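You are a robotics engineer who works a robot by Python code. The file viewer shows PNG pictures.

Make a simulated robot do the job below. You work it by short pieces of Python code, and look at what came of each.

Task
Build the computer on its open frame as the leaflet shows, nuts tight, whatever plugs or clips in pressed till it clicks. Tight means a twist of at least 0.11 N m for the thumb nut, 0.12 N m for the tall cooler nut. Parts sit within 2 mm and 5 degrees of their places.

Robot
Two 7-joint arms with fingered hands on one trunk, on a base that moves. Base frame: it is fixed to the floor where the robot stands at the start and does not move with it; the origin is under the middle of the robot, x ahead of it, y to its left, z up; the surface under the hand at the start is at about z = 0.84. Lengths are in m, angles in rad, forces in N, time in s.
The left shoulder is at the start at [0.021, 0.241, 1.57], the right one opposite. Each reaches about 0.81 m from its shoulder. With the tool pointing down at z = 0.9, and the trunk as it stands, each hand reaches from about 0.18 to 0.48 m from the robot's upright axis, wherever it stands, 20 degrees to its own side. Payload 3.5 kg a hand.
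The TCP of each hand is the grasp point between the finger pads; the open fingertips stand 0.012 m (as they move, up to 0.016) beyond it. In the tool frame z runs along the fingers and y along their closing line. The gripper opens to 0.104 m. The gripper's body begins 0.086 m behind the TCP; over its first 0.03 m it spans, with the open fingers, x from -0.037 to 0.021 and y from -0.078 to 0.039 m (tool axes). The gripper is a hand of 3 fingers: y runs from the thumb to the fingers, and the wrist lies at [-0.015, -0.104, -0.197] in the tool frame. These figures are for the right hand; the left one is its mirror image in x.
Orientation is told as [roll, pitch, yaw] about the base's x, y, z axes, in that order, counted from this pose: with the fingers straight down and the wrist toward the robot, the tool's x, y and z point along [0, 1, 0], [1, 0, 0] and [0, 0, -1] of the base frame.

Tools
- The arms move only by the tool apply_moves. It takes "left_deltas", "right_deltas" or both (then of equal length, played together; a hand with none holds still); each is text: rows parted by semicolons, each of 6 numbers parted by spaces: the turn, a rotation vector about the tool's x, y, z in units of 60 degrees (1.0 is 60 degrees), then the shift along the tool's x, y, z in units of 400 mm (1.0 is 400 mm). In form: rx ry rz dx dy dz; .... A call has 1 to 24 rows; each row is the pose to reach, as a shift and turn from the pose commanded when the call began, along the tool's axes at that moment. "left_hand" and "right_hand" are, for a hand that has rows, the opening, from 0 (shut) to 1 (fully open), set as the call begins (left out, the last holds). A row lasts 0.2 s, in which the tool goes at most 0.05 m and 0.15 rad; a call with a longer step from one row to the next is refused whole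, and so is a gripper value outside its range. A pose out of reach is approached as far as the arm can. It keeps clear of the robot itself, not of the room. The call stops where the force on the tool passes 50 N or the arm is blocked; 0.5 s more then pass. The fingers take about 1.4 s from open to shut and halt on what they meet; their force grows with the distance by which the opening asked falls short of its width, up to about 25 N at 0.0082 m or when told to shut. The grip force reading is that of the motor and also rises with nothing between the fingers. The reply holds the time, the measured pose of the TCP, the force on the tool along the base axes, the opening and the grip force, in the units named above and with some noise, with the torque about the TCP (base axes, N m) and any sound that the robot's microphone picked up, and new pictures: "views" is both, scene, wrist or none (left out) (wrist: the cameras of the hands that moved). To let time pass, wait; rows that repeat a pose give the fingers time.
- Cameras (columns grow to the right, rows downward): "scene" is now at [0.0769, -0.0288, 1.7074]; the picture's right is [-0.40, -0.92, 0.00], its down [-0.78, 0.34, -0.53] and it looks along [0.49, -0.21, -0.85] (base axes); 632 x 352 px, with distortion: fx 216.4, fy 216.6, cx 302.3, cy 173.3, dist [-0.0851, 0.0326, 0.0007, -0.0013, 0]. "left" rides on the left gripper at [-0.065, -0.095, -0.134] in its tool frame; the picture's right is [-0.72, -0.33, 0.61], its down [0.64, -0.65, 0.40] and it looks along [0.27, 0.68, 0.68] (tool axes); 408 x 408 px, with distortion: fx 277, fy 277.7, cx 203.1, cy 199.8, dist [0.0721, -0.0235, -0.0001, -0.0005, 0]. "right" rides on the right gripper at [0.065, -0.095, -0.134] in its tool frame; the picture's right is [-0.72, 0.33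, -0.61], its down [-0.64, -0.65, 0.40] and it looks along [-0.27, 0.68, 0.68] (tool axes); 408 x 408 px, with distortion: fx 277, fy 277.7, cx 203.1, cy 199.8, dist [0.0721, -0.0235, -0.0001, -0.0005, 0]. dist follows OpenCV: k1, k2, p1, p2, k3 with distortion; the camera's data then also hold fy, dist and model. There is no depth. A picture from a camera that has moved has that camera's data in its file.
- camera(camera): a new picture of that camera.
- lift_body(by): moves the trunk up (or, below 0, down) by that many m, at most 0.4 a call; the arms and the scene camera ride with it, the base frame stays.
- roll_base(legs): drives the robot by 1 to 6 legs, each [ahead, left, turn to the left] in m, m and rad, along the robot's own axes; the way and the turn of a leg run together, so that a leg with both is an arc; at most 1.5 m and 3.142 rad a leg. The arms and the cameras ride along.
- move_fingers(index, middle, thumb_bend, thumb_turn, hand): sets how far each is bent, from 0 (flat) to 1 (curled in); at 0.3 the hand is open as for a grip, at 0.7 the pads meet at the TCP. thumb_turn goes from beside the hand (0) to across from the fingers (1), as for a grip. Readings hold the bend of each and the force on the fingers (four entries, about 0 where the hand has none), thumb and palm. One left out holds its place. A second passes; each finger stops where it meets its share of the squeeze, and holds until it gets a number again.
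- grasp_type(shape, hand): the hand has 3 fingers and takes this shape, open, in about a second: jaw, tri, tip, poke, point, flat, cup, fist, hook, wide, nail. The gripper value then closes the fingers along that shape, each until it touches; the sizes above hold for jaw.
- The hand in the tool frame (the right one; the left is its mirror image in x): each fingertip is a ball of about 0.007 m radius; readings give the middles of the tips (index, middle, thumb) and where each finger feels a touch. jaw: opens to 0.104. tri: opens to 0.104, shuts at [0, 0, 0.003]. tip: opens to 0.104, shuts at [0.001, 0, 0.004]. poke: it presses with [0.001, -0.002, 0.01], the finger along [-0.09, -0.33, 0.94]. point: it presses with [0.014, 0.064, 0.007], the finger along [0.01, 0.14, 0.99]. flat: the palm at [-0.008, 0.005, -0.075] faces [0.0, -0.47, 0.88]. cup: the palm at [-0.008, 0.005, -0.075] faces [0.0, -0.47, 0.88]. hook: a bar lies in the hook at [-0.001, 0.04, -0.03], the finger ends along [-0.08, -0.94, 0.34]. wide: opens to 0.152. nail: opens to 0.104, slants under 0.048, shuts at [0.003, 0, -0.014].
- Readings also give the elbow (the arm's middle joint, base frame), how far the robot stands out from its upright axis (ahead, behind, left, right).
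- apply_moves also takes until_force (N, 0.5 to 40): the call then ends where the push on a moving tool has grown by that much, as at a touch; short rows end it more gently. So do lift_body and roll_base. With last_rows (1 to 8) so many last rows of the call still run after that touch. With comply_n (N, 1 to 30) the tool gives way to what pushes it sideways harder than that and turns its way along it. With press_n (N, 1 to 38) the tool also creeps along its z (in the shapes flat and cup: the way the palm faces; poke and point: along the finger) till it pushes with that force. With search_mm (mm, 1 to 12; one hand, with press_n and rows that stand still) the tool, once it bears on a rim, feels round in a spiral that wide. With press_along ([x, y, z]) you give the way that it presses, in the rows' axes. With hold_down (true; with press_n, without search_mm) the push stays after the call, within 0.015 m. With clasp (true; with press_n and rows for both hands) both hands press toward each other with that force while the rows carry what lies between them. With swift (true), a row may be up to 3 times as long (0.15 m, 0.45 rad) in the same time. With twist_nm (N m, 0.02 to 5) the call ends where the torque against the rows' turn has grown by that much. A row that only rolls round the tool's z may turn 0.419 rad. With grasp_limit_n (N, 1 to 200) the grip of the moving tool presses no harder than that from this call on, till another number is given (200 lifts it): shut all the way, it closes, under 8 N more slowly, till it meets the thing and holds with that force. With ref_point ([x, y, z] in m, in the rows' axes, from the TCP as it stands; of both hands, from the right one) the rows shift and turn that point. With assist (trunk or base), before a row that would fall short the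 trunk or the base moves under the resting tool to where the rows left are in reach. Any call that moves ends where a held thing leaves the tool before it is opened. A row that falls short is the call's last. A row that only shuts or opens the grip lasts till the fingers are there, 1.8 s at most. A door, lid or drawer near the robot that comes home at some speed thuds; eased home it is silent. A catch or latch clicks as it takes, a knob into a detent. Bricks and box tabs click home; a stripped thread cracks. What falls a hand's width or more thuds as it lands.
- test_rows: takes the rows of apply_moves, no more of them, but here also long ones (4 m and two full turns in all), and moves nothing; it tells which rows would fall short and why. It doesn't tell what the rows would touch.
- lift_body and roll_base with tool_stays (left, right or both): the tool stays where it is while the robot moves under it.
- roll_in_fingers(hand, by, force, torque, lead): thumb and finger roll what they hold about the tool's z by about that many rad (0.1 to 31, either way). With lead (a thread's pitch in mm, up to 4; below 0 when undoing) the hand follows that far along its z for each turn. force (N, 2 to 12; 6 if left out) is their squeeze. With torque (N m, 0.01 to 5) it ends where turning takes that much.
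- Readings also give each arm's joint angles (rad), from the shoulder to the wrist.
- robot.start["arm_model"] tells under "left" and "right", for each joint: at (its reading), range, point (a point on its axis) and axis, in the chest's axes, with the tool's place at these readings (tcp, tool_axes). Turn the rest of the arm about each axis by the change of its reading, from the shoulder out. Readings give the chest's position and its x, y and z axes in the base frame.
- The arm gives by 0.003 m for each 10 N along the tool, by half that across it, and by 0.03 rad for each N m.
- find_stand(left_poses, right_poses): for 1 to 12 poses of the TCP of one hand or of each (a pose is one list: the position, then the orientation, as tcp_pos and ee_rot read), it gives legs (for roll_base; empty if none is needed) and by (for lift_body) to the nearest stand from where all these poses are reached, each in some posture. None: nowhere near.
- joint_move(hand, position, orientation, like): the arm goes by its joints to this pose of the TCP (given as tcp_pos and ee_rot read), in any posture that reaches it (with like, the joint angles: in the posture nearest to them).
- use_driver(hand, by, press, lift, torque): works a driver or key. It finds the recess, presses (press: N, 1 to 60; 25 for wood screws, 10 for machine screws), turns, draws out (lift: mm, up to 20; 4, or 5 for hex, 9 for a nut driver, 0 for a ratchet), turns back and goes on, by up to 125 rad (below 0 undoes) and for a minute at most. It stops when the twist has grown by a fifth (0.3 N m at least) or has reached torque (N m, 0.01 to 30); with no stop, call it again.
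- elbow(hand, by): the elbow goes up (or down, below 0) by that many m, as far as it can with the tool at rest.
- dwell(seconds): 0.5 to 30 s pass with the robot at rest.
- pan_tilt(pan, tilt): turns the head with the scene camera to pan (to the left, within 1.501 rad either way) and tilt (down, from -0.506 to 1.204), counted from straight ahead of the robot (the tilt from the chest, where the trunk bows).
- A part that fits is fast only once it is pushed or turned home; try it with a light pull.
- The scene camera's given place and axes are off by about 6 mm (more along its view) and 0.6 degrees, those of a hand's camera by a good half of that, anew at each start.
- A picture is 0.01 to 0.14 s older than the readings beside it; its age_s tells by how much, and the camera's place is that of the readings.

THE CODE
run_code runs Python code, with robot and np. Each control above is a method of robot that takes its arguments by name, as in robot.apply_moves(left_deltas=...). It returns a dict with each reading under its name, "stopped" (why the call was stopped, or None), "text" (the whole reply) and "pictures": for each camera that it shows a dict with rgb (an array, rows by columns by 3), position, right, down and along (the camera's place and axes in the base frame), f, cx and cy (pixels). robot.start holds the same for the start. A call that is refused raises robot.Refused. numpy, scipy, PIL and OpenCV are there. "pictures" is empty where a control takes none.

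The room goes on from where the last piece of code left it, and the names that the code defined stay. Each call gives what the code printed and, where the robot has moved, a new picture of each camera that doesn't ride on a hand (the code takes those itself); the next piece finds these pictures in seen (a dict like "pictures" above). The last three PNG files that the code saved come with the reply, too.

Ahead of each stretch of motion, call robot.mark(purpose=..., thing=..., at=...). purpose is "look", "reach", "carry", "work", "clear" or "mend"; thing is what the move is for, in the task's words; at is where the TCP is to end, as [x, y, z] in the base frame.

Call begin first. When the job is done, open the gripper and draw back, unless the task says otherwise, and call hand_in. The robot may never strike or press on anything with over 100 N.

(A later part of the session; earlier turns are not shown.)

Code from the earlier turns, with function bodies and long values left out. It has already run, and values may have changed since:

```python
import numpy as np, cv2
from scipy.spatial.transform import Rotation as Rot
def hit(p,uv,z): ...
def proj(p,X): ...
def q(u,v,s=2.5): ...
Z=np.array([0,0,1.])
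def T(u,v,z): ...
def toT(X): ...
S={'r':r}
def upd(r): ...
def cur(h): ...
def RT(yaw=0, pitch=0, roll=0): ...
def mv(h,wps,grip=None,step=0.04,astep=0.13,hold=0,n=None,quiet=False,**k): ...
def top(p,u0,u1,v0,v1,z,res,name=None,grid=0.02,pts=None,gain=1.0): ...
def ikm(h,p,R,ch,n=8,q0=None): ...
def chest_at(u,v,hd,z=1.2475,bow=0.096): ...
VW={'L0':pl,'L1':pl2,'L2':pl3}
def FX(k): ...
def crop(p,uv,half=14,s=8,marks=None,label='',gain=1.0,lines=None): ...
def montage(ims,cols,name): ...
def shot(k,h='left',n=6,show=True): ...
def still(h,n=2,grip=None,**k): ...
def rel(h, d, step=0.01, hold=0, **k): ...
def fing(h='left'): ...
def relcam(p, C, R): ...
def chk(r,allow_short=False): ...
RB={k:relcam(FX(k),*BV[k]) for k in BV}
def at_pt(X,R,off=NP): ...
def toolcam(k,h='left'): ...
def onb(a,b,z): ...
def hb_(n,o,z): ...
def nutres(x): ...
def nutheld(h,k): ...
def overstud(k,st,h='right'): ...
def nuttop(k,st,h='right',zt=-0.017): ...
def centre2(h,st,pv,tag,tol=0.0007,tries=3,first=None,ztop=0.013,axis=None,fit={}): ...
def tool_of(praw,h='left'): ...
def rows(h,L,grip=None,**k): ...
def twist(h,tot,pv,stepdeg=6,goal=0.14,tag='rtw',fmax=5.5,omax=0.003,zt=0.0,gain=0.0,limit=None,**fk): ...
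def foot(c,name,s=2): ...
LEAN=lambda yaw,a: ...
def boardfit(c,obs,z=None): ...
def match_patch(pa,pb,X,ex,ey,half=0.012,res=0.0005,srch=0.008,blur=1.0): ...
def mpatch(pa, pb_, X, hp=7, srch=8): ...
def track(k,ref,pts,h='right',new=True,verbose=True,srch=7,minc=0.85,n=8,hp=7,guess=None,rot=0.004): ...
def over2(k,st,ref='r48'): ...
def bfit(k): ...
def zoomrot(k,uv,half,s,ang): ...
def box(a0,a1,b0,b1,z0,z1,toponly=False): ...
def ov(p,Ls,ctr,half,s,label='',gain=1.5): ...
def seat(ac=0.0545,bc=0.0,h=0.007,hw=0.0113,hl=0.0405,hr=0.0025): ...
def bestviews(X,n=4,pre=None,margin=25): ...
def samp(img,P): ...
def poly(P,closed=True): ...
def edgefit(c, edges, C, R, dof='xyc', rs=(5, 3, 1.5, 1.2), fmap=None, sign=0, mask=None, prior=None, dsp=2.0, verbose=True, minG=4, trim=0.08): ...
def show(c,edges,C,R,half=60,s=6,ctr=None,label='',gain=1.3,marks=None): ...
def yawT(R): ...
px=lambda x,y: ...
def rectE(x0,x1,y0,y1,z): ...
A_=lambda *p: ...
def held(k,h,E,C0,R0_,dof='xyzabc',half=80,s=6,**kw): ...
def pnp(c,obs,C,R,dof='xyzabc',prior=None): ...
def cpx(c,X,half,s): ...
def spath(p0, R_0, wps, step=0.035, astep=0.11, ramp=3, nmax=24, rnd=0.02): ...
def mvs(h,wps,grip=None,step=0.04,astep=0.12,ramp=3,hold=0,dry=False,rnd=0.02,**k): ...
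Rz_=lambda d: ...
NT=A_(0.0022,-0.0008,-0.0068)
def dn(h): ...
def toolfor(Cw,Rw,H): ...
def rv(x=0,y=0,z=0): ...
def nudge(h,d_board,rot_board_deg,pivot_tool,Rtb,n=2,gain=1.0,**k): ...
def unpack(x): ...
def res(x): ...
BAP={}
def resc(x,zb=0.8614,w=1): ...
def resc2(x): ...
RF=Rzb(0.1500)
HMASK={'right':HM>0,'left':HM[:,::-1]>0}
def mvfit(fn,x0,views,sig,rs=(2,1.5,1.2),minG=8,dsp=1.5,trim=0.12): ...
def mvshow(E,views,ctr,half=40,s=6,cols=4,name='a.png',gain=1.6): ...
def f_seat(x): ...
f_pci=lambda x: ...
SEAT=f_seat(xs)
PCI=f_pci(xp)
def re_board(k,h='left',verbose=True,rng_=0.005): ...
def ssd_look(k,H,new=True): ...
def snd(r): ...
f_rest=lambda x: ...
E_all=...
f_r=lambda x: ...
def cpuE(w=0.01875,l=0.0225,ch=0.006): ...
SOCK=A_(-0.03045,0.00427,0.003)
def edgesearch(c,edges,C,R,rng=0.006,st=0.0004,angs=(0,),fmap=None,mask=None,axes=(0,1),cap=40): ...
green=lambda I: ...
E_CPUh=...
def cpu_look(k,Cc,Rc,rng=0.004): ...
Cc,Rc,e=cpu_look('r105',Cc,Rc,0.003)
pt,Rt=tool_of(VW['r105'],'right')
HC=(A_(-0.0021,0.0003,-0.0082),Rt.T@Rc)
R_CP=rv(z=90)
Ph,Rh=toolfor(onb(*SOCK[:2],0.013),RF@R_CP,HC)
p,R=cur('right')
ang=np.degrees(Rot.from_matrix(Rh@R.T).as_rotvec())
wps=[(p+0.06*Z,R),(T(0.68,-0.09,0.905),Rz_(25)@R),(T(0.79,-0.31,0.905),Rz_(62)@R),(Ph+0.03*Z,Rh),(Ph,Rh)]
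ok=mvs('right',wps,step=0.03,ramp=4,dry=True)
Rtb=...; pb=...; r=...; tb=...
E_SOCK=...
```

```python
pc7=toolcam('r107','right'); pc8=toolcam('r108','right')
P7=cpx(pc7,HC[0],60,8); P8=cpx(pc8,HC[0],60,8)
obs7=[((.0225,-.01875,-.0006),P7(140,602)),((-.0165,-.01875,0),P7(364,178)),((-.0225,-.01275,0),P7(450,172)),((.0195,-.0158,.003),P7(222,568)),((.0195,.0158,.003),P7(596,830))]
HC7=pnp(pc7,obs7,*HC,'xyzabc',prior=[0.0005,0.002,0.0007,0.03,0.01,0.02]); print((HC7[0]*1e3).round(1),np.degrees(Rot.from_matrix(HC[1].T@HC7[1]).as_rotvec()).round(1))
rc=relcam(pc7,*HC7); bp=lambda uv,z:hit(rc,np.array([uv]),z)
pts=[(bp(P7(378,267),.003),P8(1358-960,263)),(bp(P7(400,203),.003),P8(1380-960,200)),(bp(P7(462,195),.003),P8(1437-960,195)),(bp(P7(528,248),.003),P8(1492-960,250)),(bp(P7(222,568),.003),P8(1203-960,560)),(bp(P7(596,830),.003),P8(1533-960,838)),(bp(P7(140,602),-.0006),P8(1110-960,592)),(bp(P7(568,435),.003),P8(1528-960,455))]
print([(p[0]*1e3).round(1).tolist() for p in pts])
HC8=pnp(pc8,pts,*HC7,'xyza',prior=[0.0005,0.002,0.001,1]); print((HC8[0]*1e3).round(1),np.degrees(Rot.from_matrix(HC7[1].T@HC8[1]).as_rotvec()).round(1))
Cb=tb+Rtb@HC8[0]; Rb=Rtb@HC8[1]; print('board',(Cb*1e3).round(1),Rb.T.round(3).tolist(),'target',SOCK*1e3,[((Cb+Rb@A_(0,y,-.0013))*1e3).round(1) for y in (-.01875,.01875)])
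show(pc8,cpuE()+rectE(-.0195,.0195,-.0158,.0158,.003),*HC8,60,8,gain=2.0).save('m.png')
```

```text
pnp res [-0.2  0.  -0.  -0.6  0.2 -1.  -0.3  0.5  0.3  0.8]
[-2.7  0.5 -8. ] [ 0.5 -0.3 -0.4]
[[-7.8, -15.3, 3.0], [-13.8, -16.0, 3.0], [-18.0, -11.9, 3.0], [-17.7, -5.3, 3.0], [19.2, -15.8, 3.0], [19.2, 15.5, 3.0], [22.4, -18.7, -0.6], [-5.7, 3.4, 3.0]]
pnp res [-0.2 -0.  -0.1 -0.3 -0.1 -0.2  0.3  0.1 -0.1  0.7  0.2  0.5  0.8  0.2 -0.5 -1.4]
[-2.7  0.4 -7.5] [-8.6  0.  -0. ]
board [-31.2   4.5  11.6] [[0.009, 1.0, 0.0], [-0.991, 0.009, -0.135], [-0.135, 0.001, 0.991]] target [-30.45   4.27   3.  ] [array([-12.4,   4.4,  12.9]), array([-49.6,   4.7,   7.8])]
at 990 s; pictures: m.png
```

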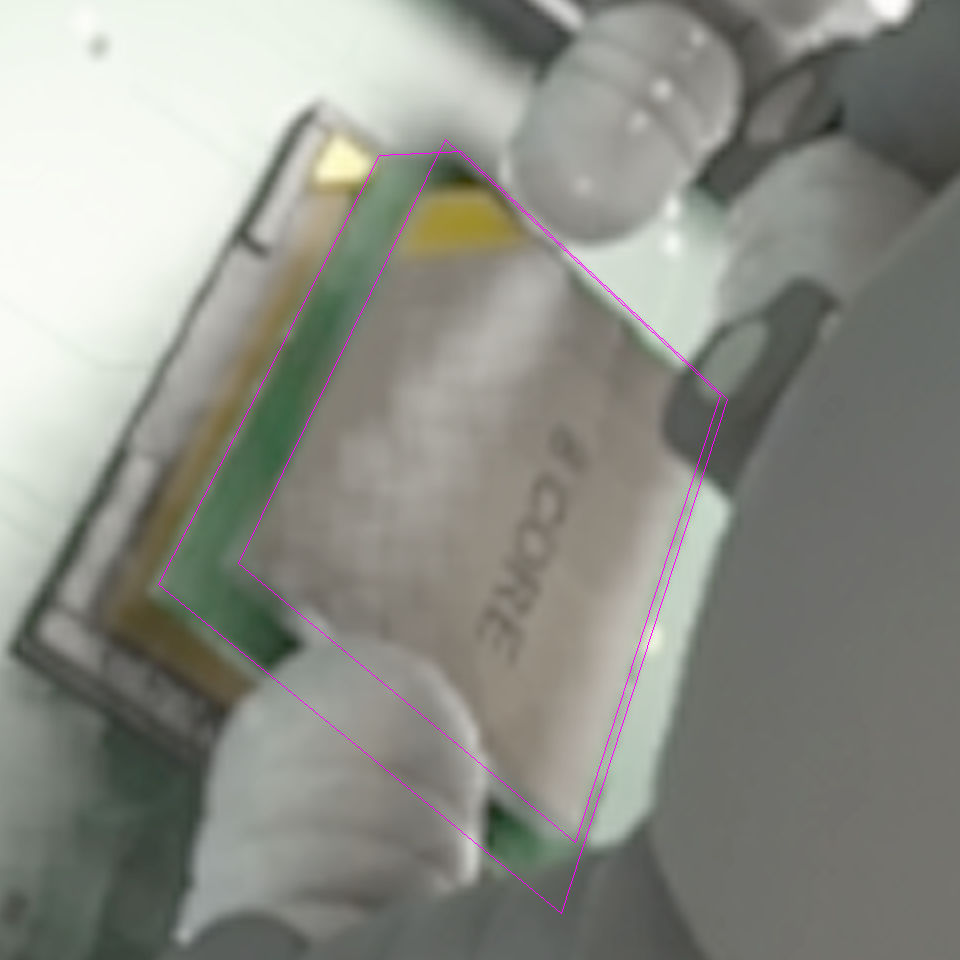

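```python
E_CPUt=[(A_(-.0155,-.01875,-.0006),A_(.0225,-.01875,-.0006)),(A_(.0225,-.01875,-.0006),A_(.0225,-.010,-.0006)),(A_(-.0195,-.003,.003),A_(-.0195,.008,.003)),(A_(-.002,.0155,.003),A_(.018,.0155,.003)),(A_(-.0078,-.0153,.003),A_(-.0177,-.0053,.003)),(A_(-.0138,-.016,.003),A_(-.018,-.0119,.003))]
BE=SEAT[:4]+SEAT[12:16]+PCI+[(A_(0.05465,0.0005,0.0045)+rv(z=-90)@a,A_(0.05465,0.0005,0.0045)+rv(z=-90)@b) for a,b in E_all[4:]]
def cpu_hover(k,H,new=True):
    if new: shot(k,'right',n=8,show=False)
    pb,tb,Rtb,o=re_board(k,'right',rng_=0.004); pc=toolcam(k,'right')
    H=edgefit(pc,E_CPUt,*H,'xya',rs=(2,1.5,1.2),prior=[0.0003,0.0005,0.1]); Cb=tb+Rtb@H[0]; Rb=Rtb@H[1]
    print('  in tool',(H[0]*1e3).round(1),'board',(Cb*1e3).round(1),Rb[:,0].round(3),'edges',[((Cb+Rb@A_(0,y,-.0013))*1e3).round(1) for y in (-.01875,.01875)],'t',S['r']['time'])
    ov(pb,[np.array(e) for e in E_SOCK]+[Cb+np.array(e)@Rb.T for e in cpuE()],SOCK+[0.005,0,0.003],60,8,gain=2).save('m.png'); return H,Cb,Rb,Rtb
H,Cb,Rb,Rtb=cpu_hover('r108',HC8,False)
r=nudge('right',(0.0008,-0.0002,-0.0018),(0,0,0.5),H[0],Rtb); print(r.get('right_touch'))
H,Cb,Rb,Rtb=cpu_hover('r109',H)
```

```text
board: shift [ 2.7 -0.6  0.4] turn [ 0.06 -0.16 -0.03] n 11/33 rms 0.23
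edgefit n 66/71 med 0.18 px; shift [0.5 0.7 0. ] turn [1.3 0.  0. ] per edge [0.0, -0.0, 0.1, -0.1, -1.0, -0.7]
  in tool [-3.5 -0.1 -7.5] board [-31.9   5.   11.5] [0.009 1.    0.   ] edges [array([-13.1,   4.8,  12.3]), array([-50.4,   5.2,   8.1])] t 989.9
right T [ 0.866  -0.541   0.8635] F [-0.1  1.2 -1.5] w 0.04 gf 3.2 | stop: None | right joints allow a turn about the tool's z of: [2.269, -0.698]
[[-0.0025, 0.0227, -0.0078], None, [-0.0022, -0.0221, -0.0066]]
board: shift [ 0.8 -0.2  0.9] turn [ 0.14  0.03 -0.08] n 11/33 rms 0.29
edgefit n 70/72 med 0.23 px; shift [-0.3 -0.5  0. ] turn [0.48 0.   0.  ] per edge [-0.0, -0.0, 0.1, -0.0, -0.2, 0.0]
  in tool [-3.   0.3 -7.5] board [-31.9   4.5   9.3] [ 0.001  1.    -0.002] edges [array([-13.1,   4.5,  10. ]), array([-50.4,   4.5,   6.1])] t 990.6
at 991 s; pictures: scene, m.png
```

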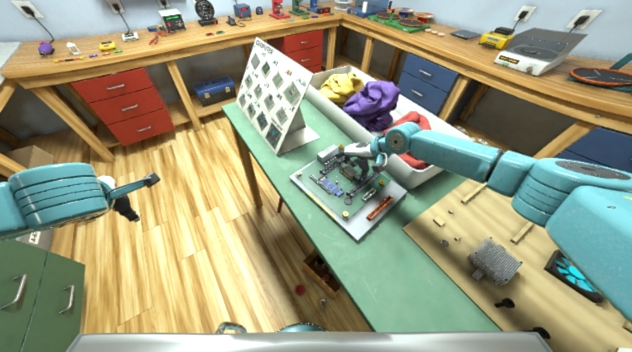

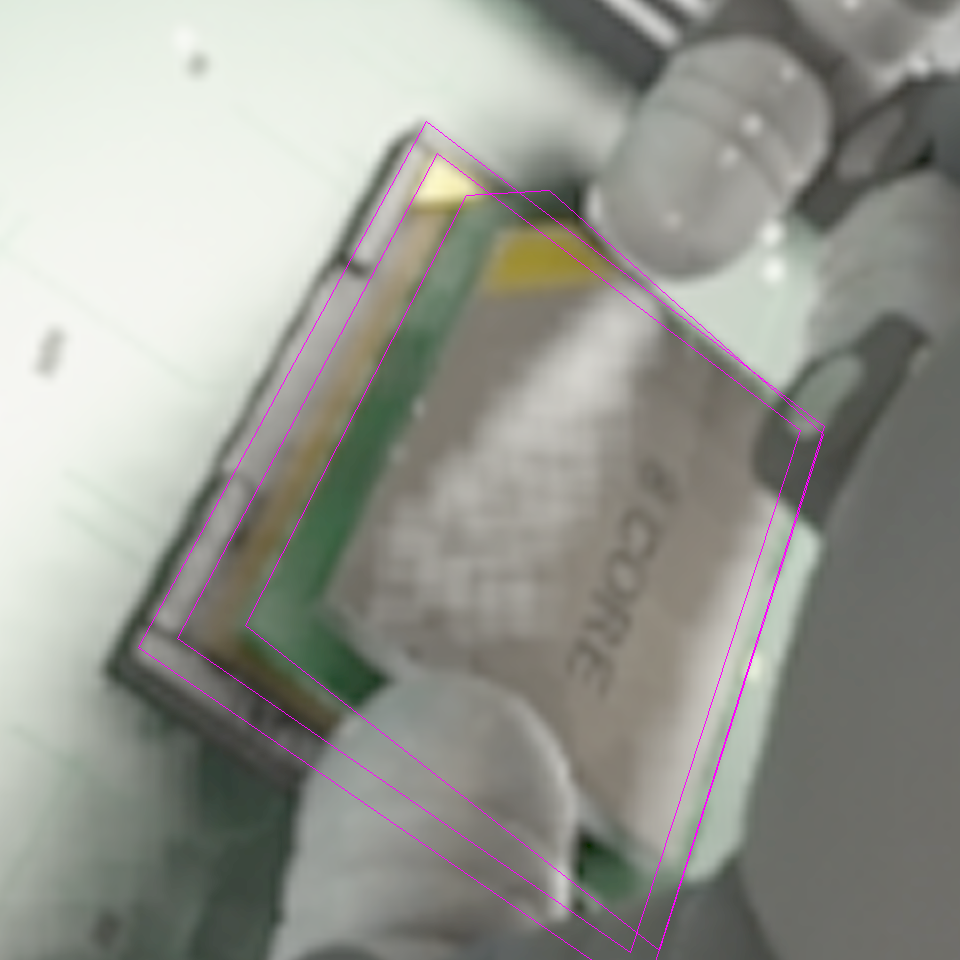

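```python
r=nudge('right',(0.0014,-0.0001,-0.0003),(0,0,0),H[0],Rtb); print(r.get('right_touch'))
H,Cb,Rb,Rtb=cpu_hover('r110',H)
```

```text
right T [ 0.8668 -0.5405  0.8646] F [-0.6 -0.2  0. ] w 0.04 gf 3.0 | stop: None | right joints allow a turn about the tool's z of: [2.269, -0.698]
[[-0.0031, 0.0232, -0.0082], None, [-0.0016, -0.0218, -0.0076]]
board: shift [1.1 0.3 1.4] turn [ 0.04 -0.   -0.11] n 13/33 rms 0.29
edgefit n 70/72 med 0.20 px; shift [-0.1  0.   0. ] turn [0.24 0.   0.  ] per edge [0.1, -0.1, 0.1, -0.0, -0.1, 0.0]
  in tool [-3.   0.4 -7.5] board [-31.2   4.8   9.4] [-0.     1.    -0.002] edges [array([-12.4,   4.8,  10. ]), array([-49.7,   4.8,   6.2])] t 991.1
at 991 s; pictures: scene, m.png
```

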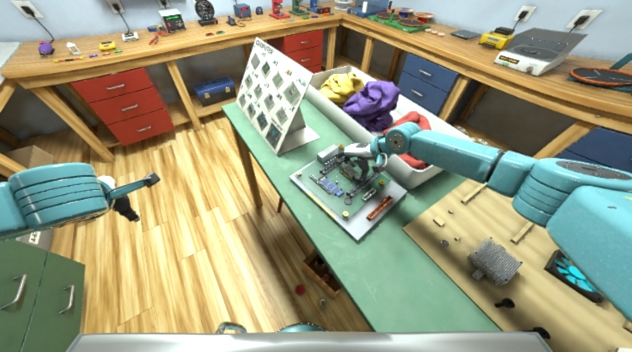

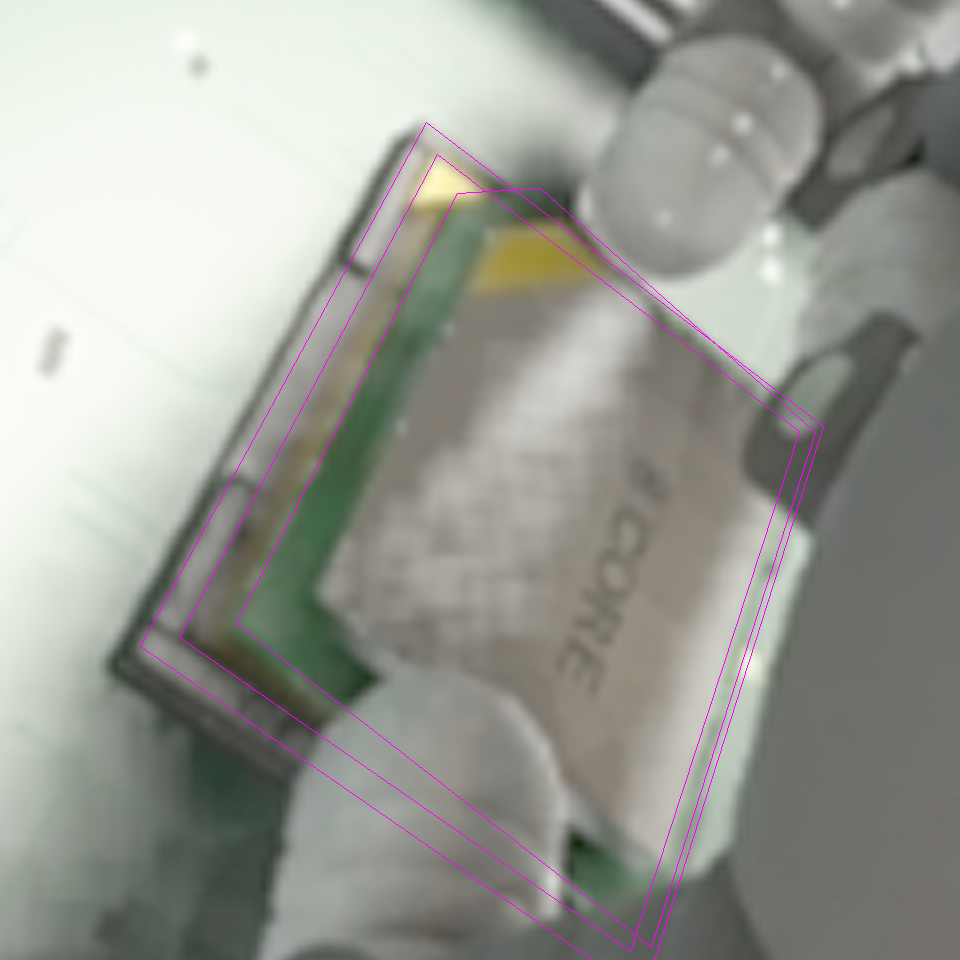

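```python
d1=Rtb.T@A_(0.0008,-0.0006,-0.0003); d2=Rtb.T@A_(0.0008,-0.0006,-0.0016); d3=Rtb.T@A_(0.0008,-0.0006,-0.0028)
r=rows('right',[(0,0,0,*d1),(0,0,0,*d2),(0,0,0,*d3)]); fing('right'); print(r.get('right_touch'))
H,Cb,Rb,Rtb=cpu_hover('r111',H)
```

```text
right T [ 0.8681 -0.5401  0.8618] F [-0.3  1.1  0.8] w 0.04 gf 2.7 | stop: None | right joints allow a turn about the tool's z of: [0.0, -0.698]
  tips [[0.0013, 0.027, -0.0133], [-0.0084, -0.0037, -0.0534], [0.0004, -0.0282, -0.0149]] forces [4.5, 0.0, 0.1, 0.1, 3.3, 0.1] torque [ 0.    0.02 -0.01]
[[-0.0008, 0.0225, -0.0071], None, [-0.0015, -0.0219, -0.0073]]
board: shift [ 2.3 -0.1  0.9] turn [ 0.06 -0.07 -0.11] n 11/33 rms 0.29
edgefit n 62/72 med 0.20 px; shift [-0.1 -0.   0. ] turn [-0.38  0.    0.  ] per edge [0.1, -0.1, -0.8, 0.0, 0.0, 0.2]
  in tool [-3.   0.5 -7.5] board [-30.8   4.4   7.4] [ 0.001  1.    -0.002] edges [array([-12. ,   4.4,   8.1]), array([-49.3,   4.4,   4. ])] t 992.1
at 992 s; pictures: scene, m.png
```

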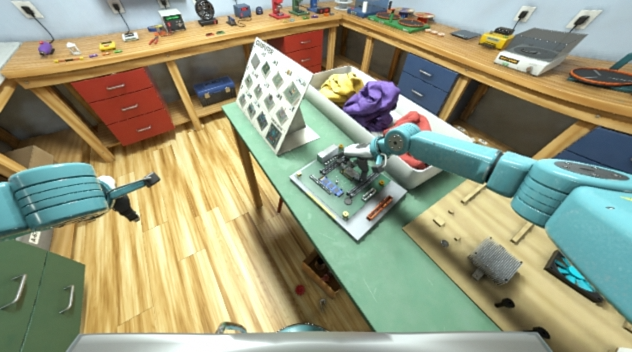

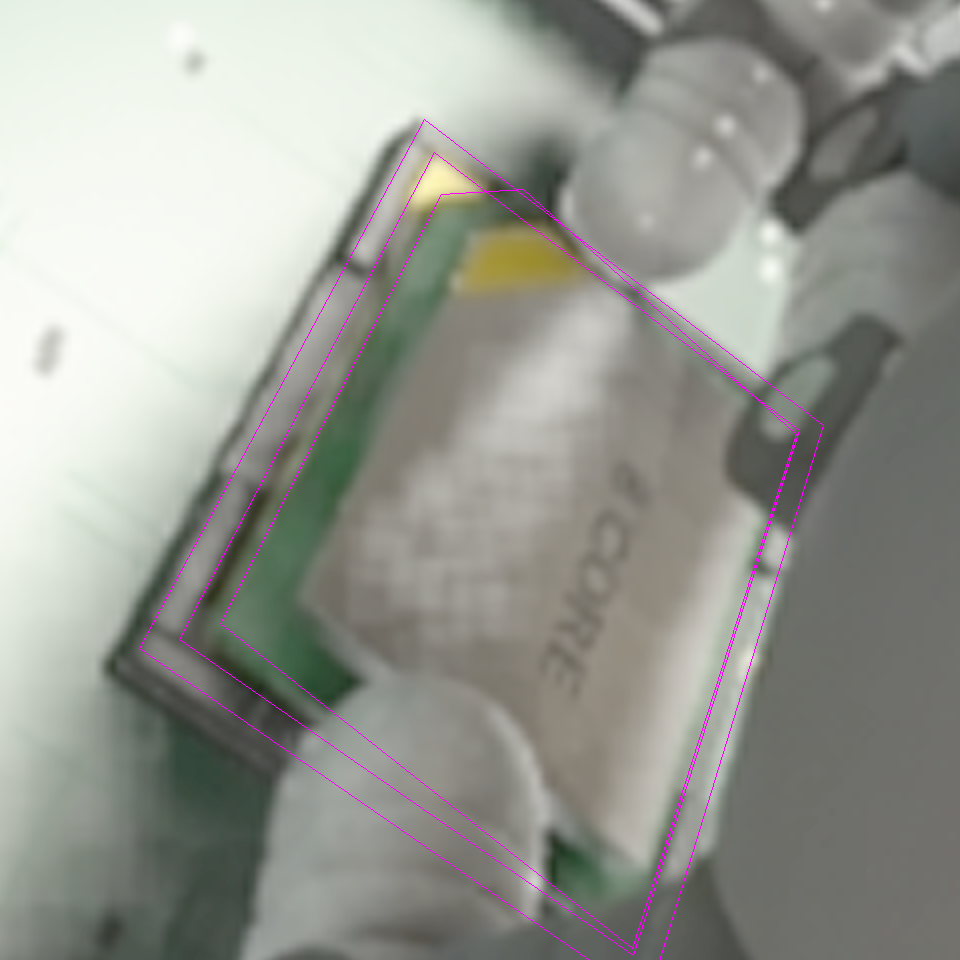

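```python
p,R=cur('right'); robot.mark(purpose='clear',thing='CPU',at=list(p+0.03*Z))
r=still('right',3,grip=0.44,grasp_limit_n=7); print(snd(r))
r=chk(rel('right',(0,0,0.028),step=0.014))
shot('r112','right',n=8,show=False); pb,tb,Rtb,o=re_board('r112','right')
Cf=SOCK+[0,0,0.0013]
ov(pb,[Cf+np.array(e)@R_CP.T for e in cpuE()+rectE(-.0195,.0195,-.0158,.0158,.003)],SOCK+[0.0,0,0.003],55,9,gain=1.6).save('m.png')
```

```text
right T [ 0.8682 -0.5403  0.8621] F [0.7 0.  2.2] w 0.044 gf 0.0 | stop: None | right joints allow a turn about the tool's z of: [0.0, -0.698]
[]
right T [ 0.8673 -0.543   0.8895] F [ 0.3 -0.8  0.3] w 0.0449 gf 0.0 | stop: None | right joints allow a turn about the tool's z of: [2.269, -0.873]
board: shift [ 1.1 -1.6  1.3] turn [ 0.43  0.06 -0.09] n 16/33 rms 0.27
at 994 s; pictures: scene, m.png
```

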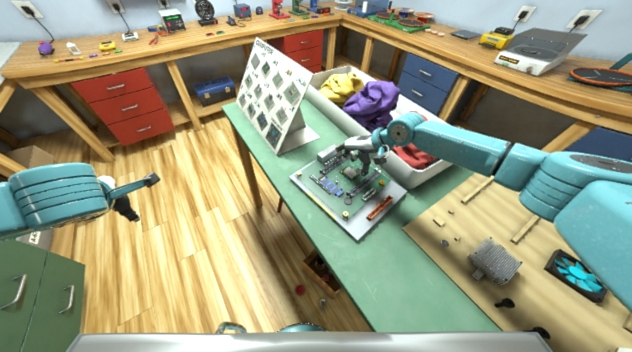

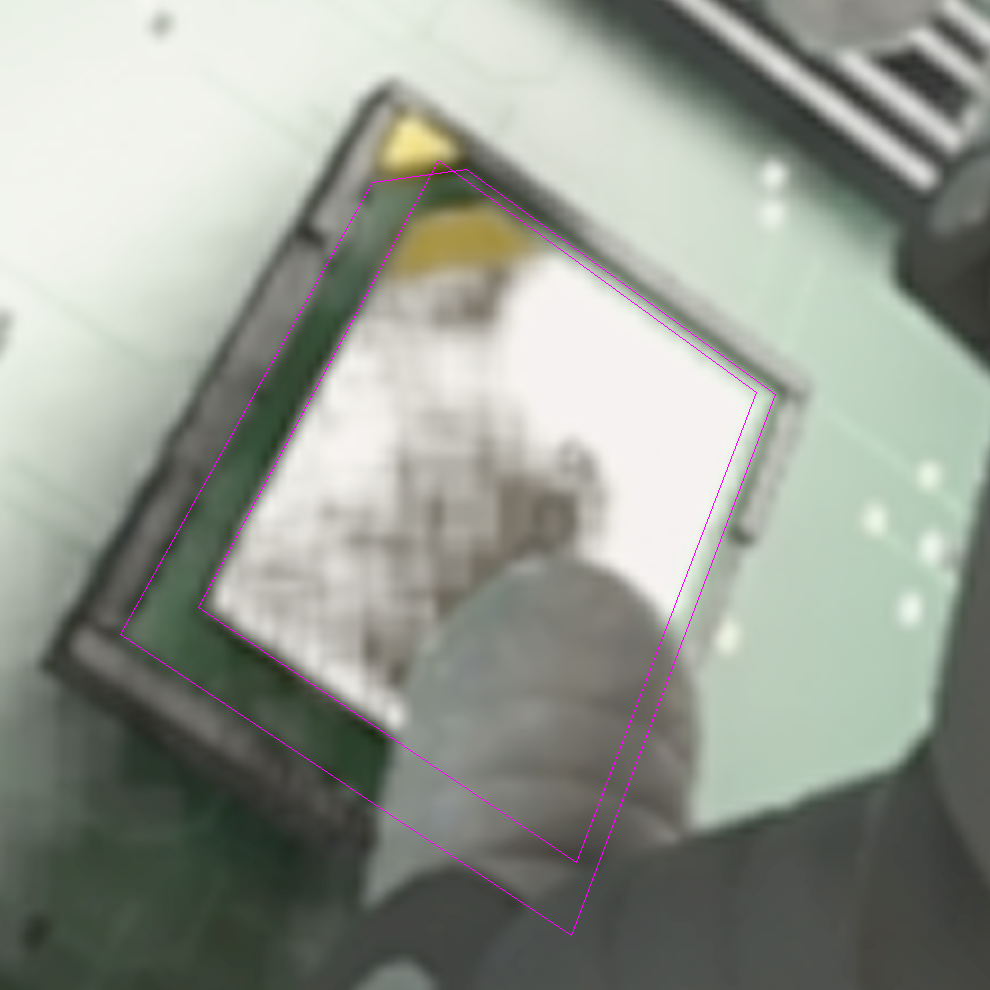

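```python
d=(SOCK+[0,0,0.0075])-(tb+Rtb@NT); print(d)
robot.mark(purpose='work',thing='CPU',at=list(cur('right')[0]+RF@d))
r=nudge('right',d,(0,0,0),NT,Rtb,n=6,grip=0.05)
r=still('right',8,press_n=15,press_along=dn('right')); fing('right'); print(r.get('right_touch'),snd(r))
```

```text
[-0.0057  0.0002 -0.0248]
right T [ 0.8616 -0.541   0.8652] F [0.3 0.3 0.2] w 0.0075 gf 5.3 | stop: None | right joints allow a turn about the tool's z of: [2.269, -0.698]
right T [ 0.8616 -0.544   0.8625] F [ 0.2  4.2 17. ] w 0.0056 gf 0.1 | stop: None | right joints allow a turn about the tool's z of: [0.0, -0.698]
  tips [[0.0032, 0.0095, -0.0137], [-0.009, -0.0039, -0.0464], [0.0026, -0.0106, -0.0151]] forces [8.7, 0.1, 0.0, 0.1, 8.7, 0.0] torque [-0.12 -0.02  0.02]
[[0.0035, 0.0124, -0.007], None, [-0.0013, -0.0045, -0.0069]] []
at 998 s; pictures: scene
```

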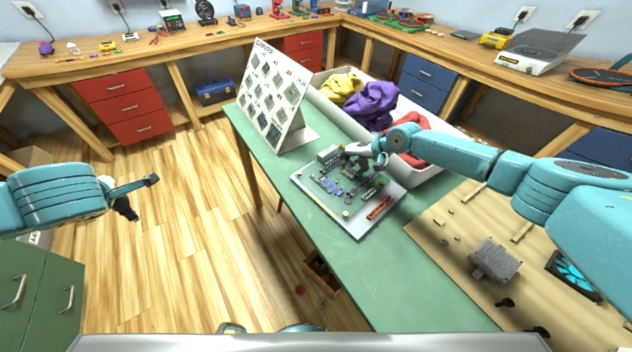

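```python
def circE(cx,cy,r,z,n=20,a0=0,a1=360):
    t=np.radians(np.linspace(a0,a1,n+1)); P=np.c_[cx+r*np.cos(t),cy+r*np.sin(t),0*t+z]; return [(P[i],P[i+1]) for i in range(n)]
for k in ('r108','r112'): BAP[k]=RB[k]
for k in BAP:
    p=BAP[k]; X=A_(.0555,.0733,.002); uv=proj(p,X)
    if (X-p['position'])@p['along']>0.05 and 20<uv.min() and uv.max()<388 and not HMASK['right' if k[0]=='r' else 'left'][int(uv[1]),int(uv[0])]: print(k,round(np.linalg.norm(X-p['position']),3),end='; ')
ims=[crop(BAP[k],proj(BAP[k],A_(.0555,.0733,.002)),32,7.5,gain=2.0,label=k) for k in ('r67','r95','r62','r18','M2','G1','r27','B3')]
montage(ims,4,'a.png')
```

```text
B1 0.334; B2 0.329; B3 0.3; M1 0.417; B9 0.303; G1 0.285; r18 0.202; r22 0.193; r23 0.192; r24 0.187; r25 0.187; r27 0.217; r28 0.206; r29 0.206; r30 0.206; r31 0.203; r32 0.207; r33 0.203; r35 0.197; r36 0.194; r37 0.193; r38 0.195; r62 0.246; r67 0.199; r95 0.189;
at 998 s; pictures: a.png
```

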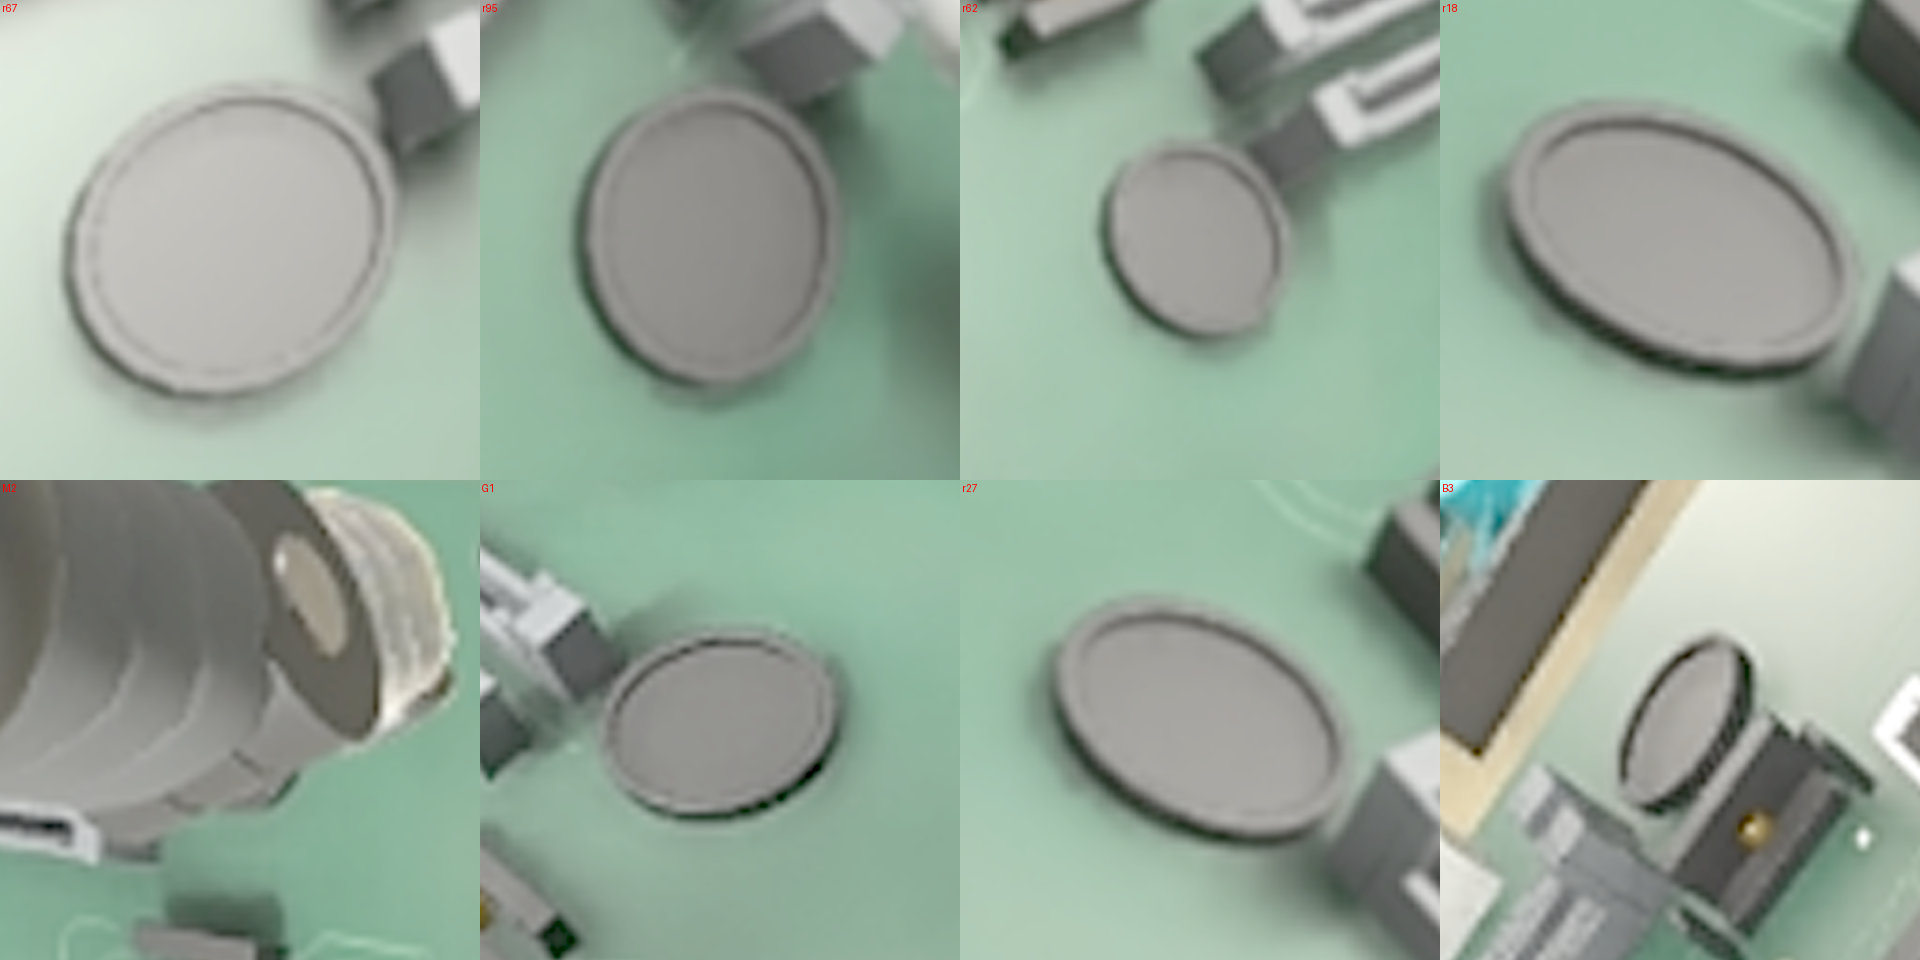

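```python
VC=['r67','r95','r62','r18','G1','r27','r36','B1','B3']
xh=mvfit(lambda x:circE(x[0],x[1],x[2],x[4],24)+circE(x[0],x[1],x[3],x[4],24),[.0555,.0735,.0123,.0106,.0026],VC,np.array([.001]*5),minG=10,rs=(1.5,1.2,1.0))
mvshow(circE(*xh[:3],xh[4],24)+circE(*xh[:2],xh[3],xh[4],24),['r67','r95','r18','G1'],(*xh[:2],.002),30,8,4,gain=2)
Ck=T(0.797,-0.222,0.8487); yk=105
Rg=RT(yk); Pg=at_pt(Ck*[1,1,0]+0.8455*Z,Rg,NT)[0]
c=FX('r95'); top(FX('r75'),0.72,0.88,-0.32,-0.14,0.8465,0.0003,'b.png')
p,R=cur('right'); wps=[(p+0.035*Z,R),(Pg+0.065*Z+T(0.02,-0.08,0),Rg),(Pg+0.05*Z,Rg)]
mvs('right',wps+[(Pg,Rg)],dry=True)
Ps=at_pt(onb(*xh[:2],0.003),RT(112),NT)[0]; print(ikm('right',Ps,RT(112),chest_at(1.299,-0.1287,58),q0=S['r']['right_joint angles'])[:3])
```

```text
mvfit n 931 med 0.30 [55.73 73.25 11.83 11.24  2.46]
rows 13 max step 0.038 0.022 every row is in reach
(array([ 0.526 ,  0.4951, -0.5811,  1.7462,  0.8634, -1.2103, -0.3395]), np.float64(3.721569527338934e-16), array([1.6779, 0.8965, 1.9845, 0.7671, 1.999 , 0.7969, 2.6624]))
at 1000 s; pictures: scene, a.png, b.png
```

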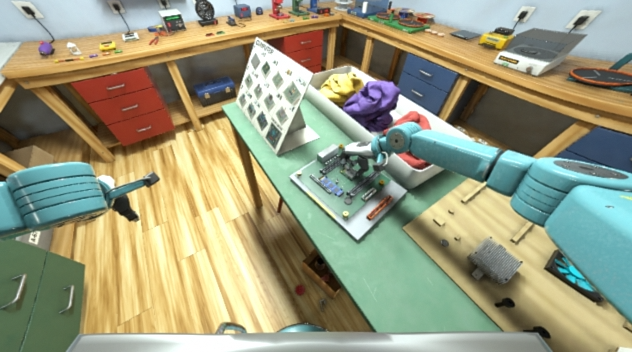

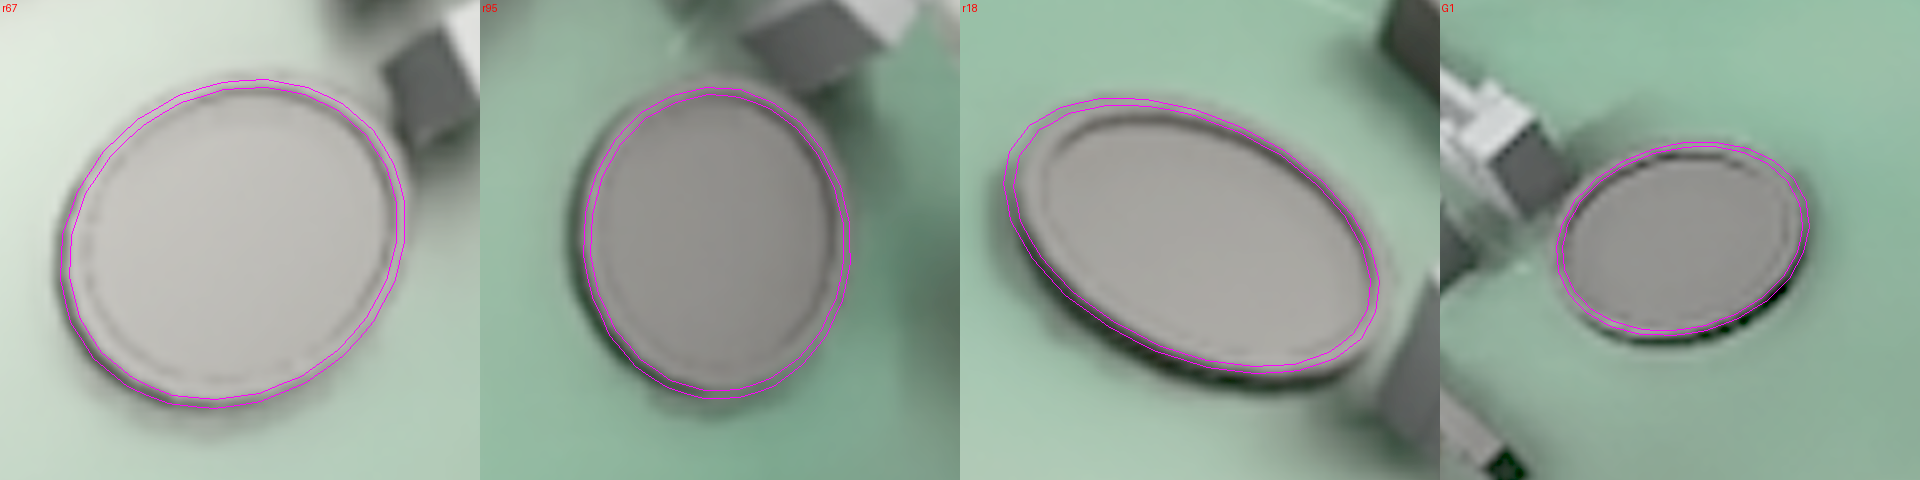

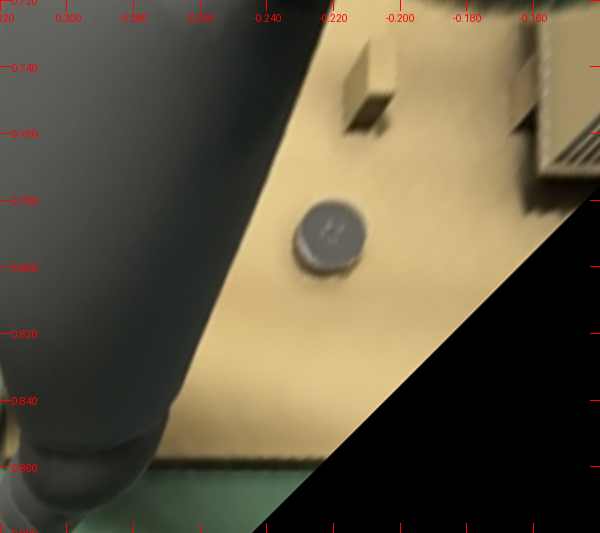

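```python
HOLD_C=A_(0.05575,0.07325,0.0025)
Ck=T(0.794,-0.2215,0.8487); Rg=RT(62); NC=A_(0.0025,-0.0005,-0.0068); Pg=at_pt(Ck*[1,1,0]+0.8455*Z,Rg,NC)[0]
robot.mark(purpose='reach',thing='coin cell',at=list(Pg))
p,R=cur('right'); r=chk(mvs('right',[(p+0.04*Z,R),(Pg+0.065*Z+T(0.02,-0.08,0),RT(70)),(Pg+0.045*Z,Rg)],grip=0.29,step=0.04))
shot('r113','right',n=6)
```

```text
right T [ 0.7896 -0.2167  0.8792] F [-0.6  0.5  0.1] w 0.03 gf 0.0 | stop: None | right joints allow a turn about the tool's z of: [2.094, -0.175]
   err mm [-2.   4.1 -4.5] deg 0.84
at 1002 s; pictures: scene, l.png
```

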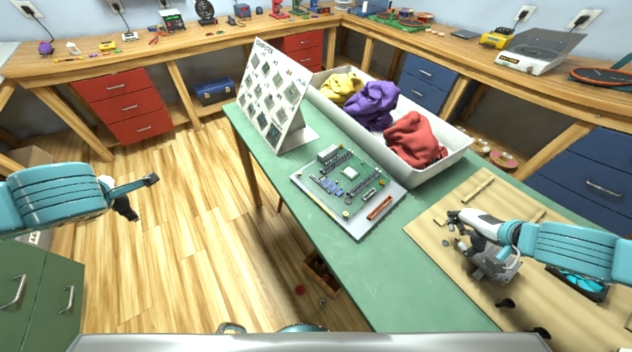

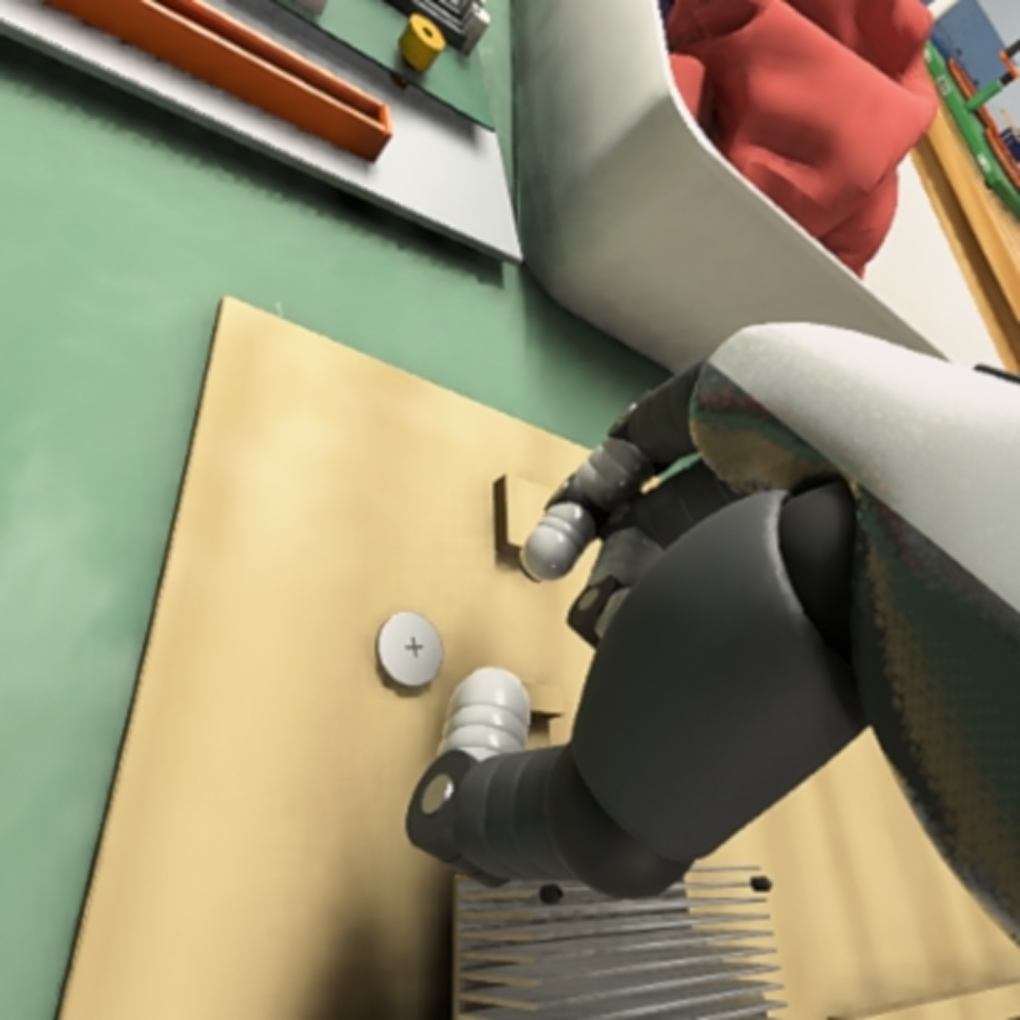

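```python
c=FX('r113'); Ck=hit(c,np.array([q(414,647)]),0.8487)
E_COIN=circE(0,0,0.01,0,16)
print(toT(Ck),[toT(hit(c,np.array([q(*u)]),z)) for u,z in (((497,557),.8455),((492,482),.8455),((506,475),.852),((520,565),.8455),((560,715),.855),((452,880),.877),((550,893),.883))])
top(c,0.72,0.86,-0.30,-0.15,0.8487,0.0003,'a.png',pts=[toT(Ck)])
```

```text
[ 0.7934 -0.223   0.8487] [array([ 0.7618, -0.258 ,  0.8455]), array([ 0.7629, -0.2855,  0.8455]), array([ 0.7618, -0.2855,  0.852 ]), array([ 0.7523, -0.2573,  0.8455]), array([ 0.7478, -0.2082,  0.855 ]), array([ 0.7995, -0.1684,  0.877 ]), array([ 0.7794, -0.1654,  0.883 ])]
at 1002 s; pictures: a.png
```

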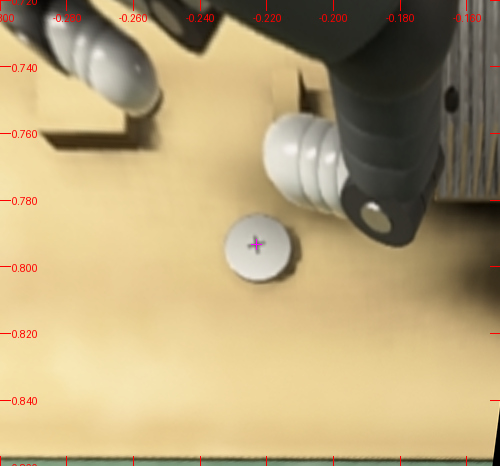

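```python
def coin_look(k,z,g,h='right',rng=0.005):
    shot(k,h,n=6,show=False); pc=toolcam(k,h); E=circE(0,0,0.01,0,16)
    C,R=edgesearch(pc,E,A_(g[0],g[1],z),np.eye(3),rng=rng); C,R=edgefit(pc,E,C,np.eye(3),'xy',rs=(1.5,1.2),verbose=False)
    print('  coin in tool',(C*1e3).round(1)); show(pc,E+[(A_(-.002,0,0),A_(.002,0,0)),(A_(0,-.002,0),A_(0,.002,0))],C,R,40,8,gain=1.3).save('m.png'); return C
Ck=T(0.7938,-0.2228,0.8487); Rg=RT(56); Pg=at_pt(Ck*[1,1,0]+0.8455*Z,Rg,NC)[0]
r=chk(mv('right',[(Pg+0.022*Z,Rg),(Pg+0.005*Z,Rg)],step=0.008,astep=0.05,hold=1,until_force=3)); fing('right')
zt=cur('right')[0][2]-0.8487; Ct=coin_look('r114',zt,NC[:2])
```

```text
right T [ 0.7912 -0.2249  0.8438] F [-0.8  0.2 -0.3] w 0.03 gf 0.0 | stop: None | right joints allow a turn about the tool's z of: [2.094, -0.349]
   err mm [-0.2 -3.1  0.1] deg 0.41
  tips [[0.0021, 0.0218, -0.0143], [-0.009, -0.0039, -0.0464], [0.0024, -0.0233, -0.0143]] forces [0.0, 0.1, 0.0, 0.0, 0.0, 0.1] torque [ 0.01 -0.03  0.  ]
  coin in tool [ 1.4 -2.2 -4.9]
at 1004 s; pictures: scene, m.png
```

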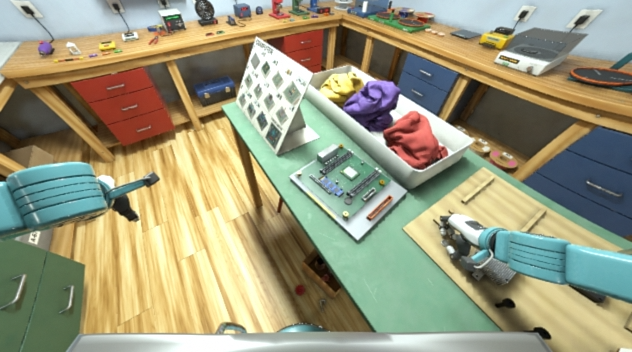

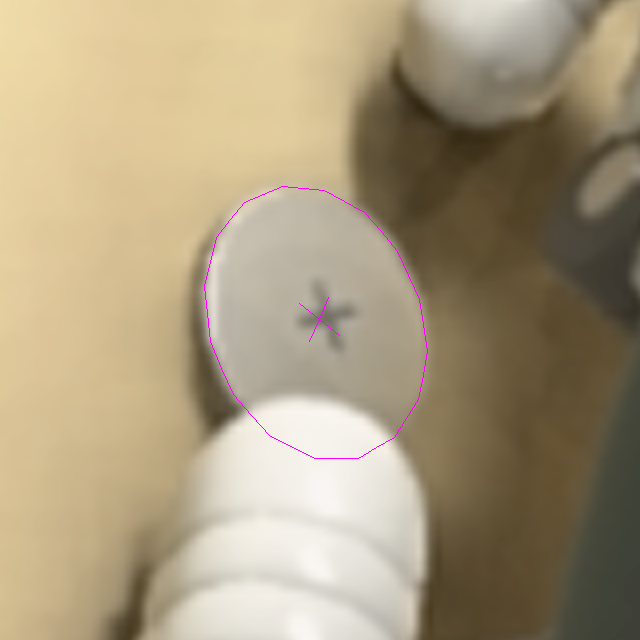

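```python
r=rows('right',[(0,0,0,-0.0004,-0.0006,0.002),(0,0,0,-0.0008,-0.0012,0.004)]+[(0,0,0,-0.0008,-0.0012,0.004)]*3,press_n=3); fing('right'); print(r.get('right_touch'))
Ct=coin_look('r115',-0.0098,NC[:2])
if abs(Ct[0]-0.0024)<0.0013:
    r=still('right',7,grip=0.05,grasp_limit_n=4,press_n=3); fing('right'); print(r.get('right_touch'))
    Ct=coin_look('r116',-0.0098,NC[:2])
    r=rel('right',(0,0,0.008),step=0.008,hold=2); fing('right'); print(r.get('right_touch'),r['time'])
    Ct=coin_look('r117',-0.0098,NC[:2])
```

```text
right T [ 0.7905 -0.2244  0.8395] F [ 1.1 -0.5  4.2] w 0.0302 gf 0.1 | stop: None | right joints allow a turn about the tool's z of: [2.094, -0.349]
  tips [[0.0021, 0.0218, -0.0143], [-0.009, -0.0039, -0.0464], [0.0024, -0.0233, -0.0143]] forces [4.3, 0.1, 0.1, 0.1, 0.2, 0.1] torque [-0.04  0.03  0.  ]
[[0.0061, 0.0175, -0.0071], None, None]
  coin in tool [ 2.6 -3.3 -9.8]
right T [ 0.7904 -0.2239  0.8391] F [0.  1.4 4. ] w 0.0164 gf 4.0 | stop: None | right joints allow a turn about the tool's z of: [2.094, -0.349]
  tips [[0.0027, 0.0154, -0.0139], [-0.0084, -0.0031, -0.0546], [0.0018, -0.016, -0.0145]] forces [5.2, 0.1, 0.0, 0.0, 5.4, 0.0] torque [-0.01  0.01  0.03]
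[[0.0031, 0.0108, -0.0102], None, [0.0013, -0.0093, -0.0088]]
  coin in tool [ 2.2 -0.4 -9.8]
right T [ 0.7909 -0.2241  0.8445] F [-0.3 -0.6  0. ] w 0.0157 gf 4.0 | stop: None | right joints allow a turn about the tool's z of: [2.094, -0.349]
  tips [[0.0027, 0.0154, -0.0139], [-0.0084, -0.0031, -0.0546], [0.0018, -0.016, -0.0145]] forces [3.6, 0.1, 0.1, 0.0, 3.5, 0.0] torque [ 0.02 -0.   -0.01]
[[0.0008, 0.009, -0.009], None, [0.0018, -0.0104, -0.0079]] 1008.0
  coin in tool [ 2.6 -0.6 -9.8]
at 1008 s; pictures: scene, m.png
```

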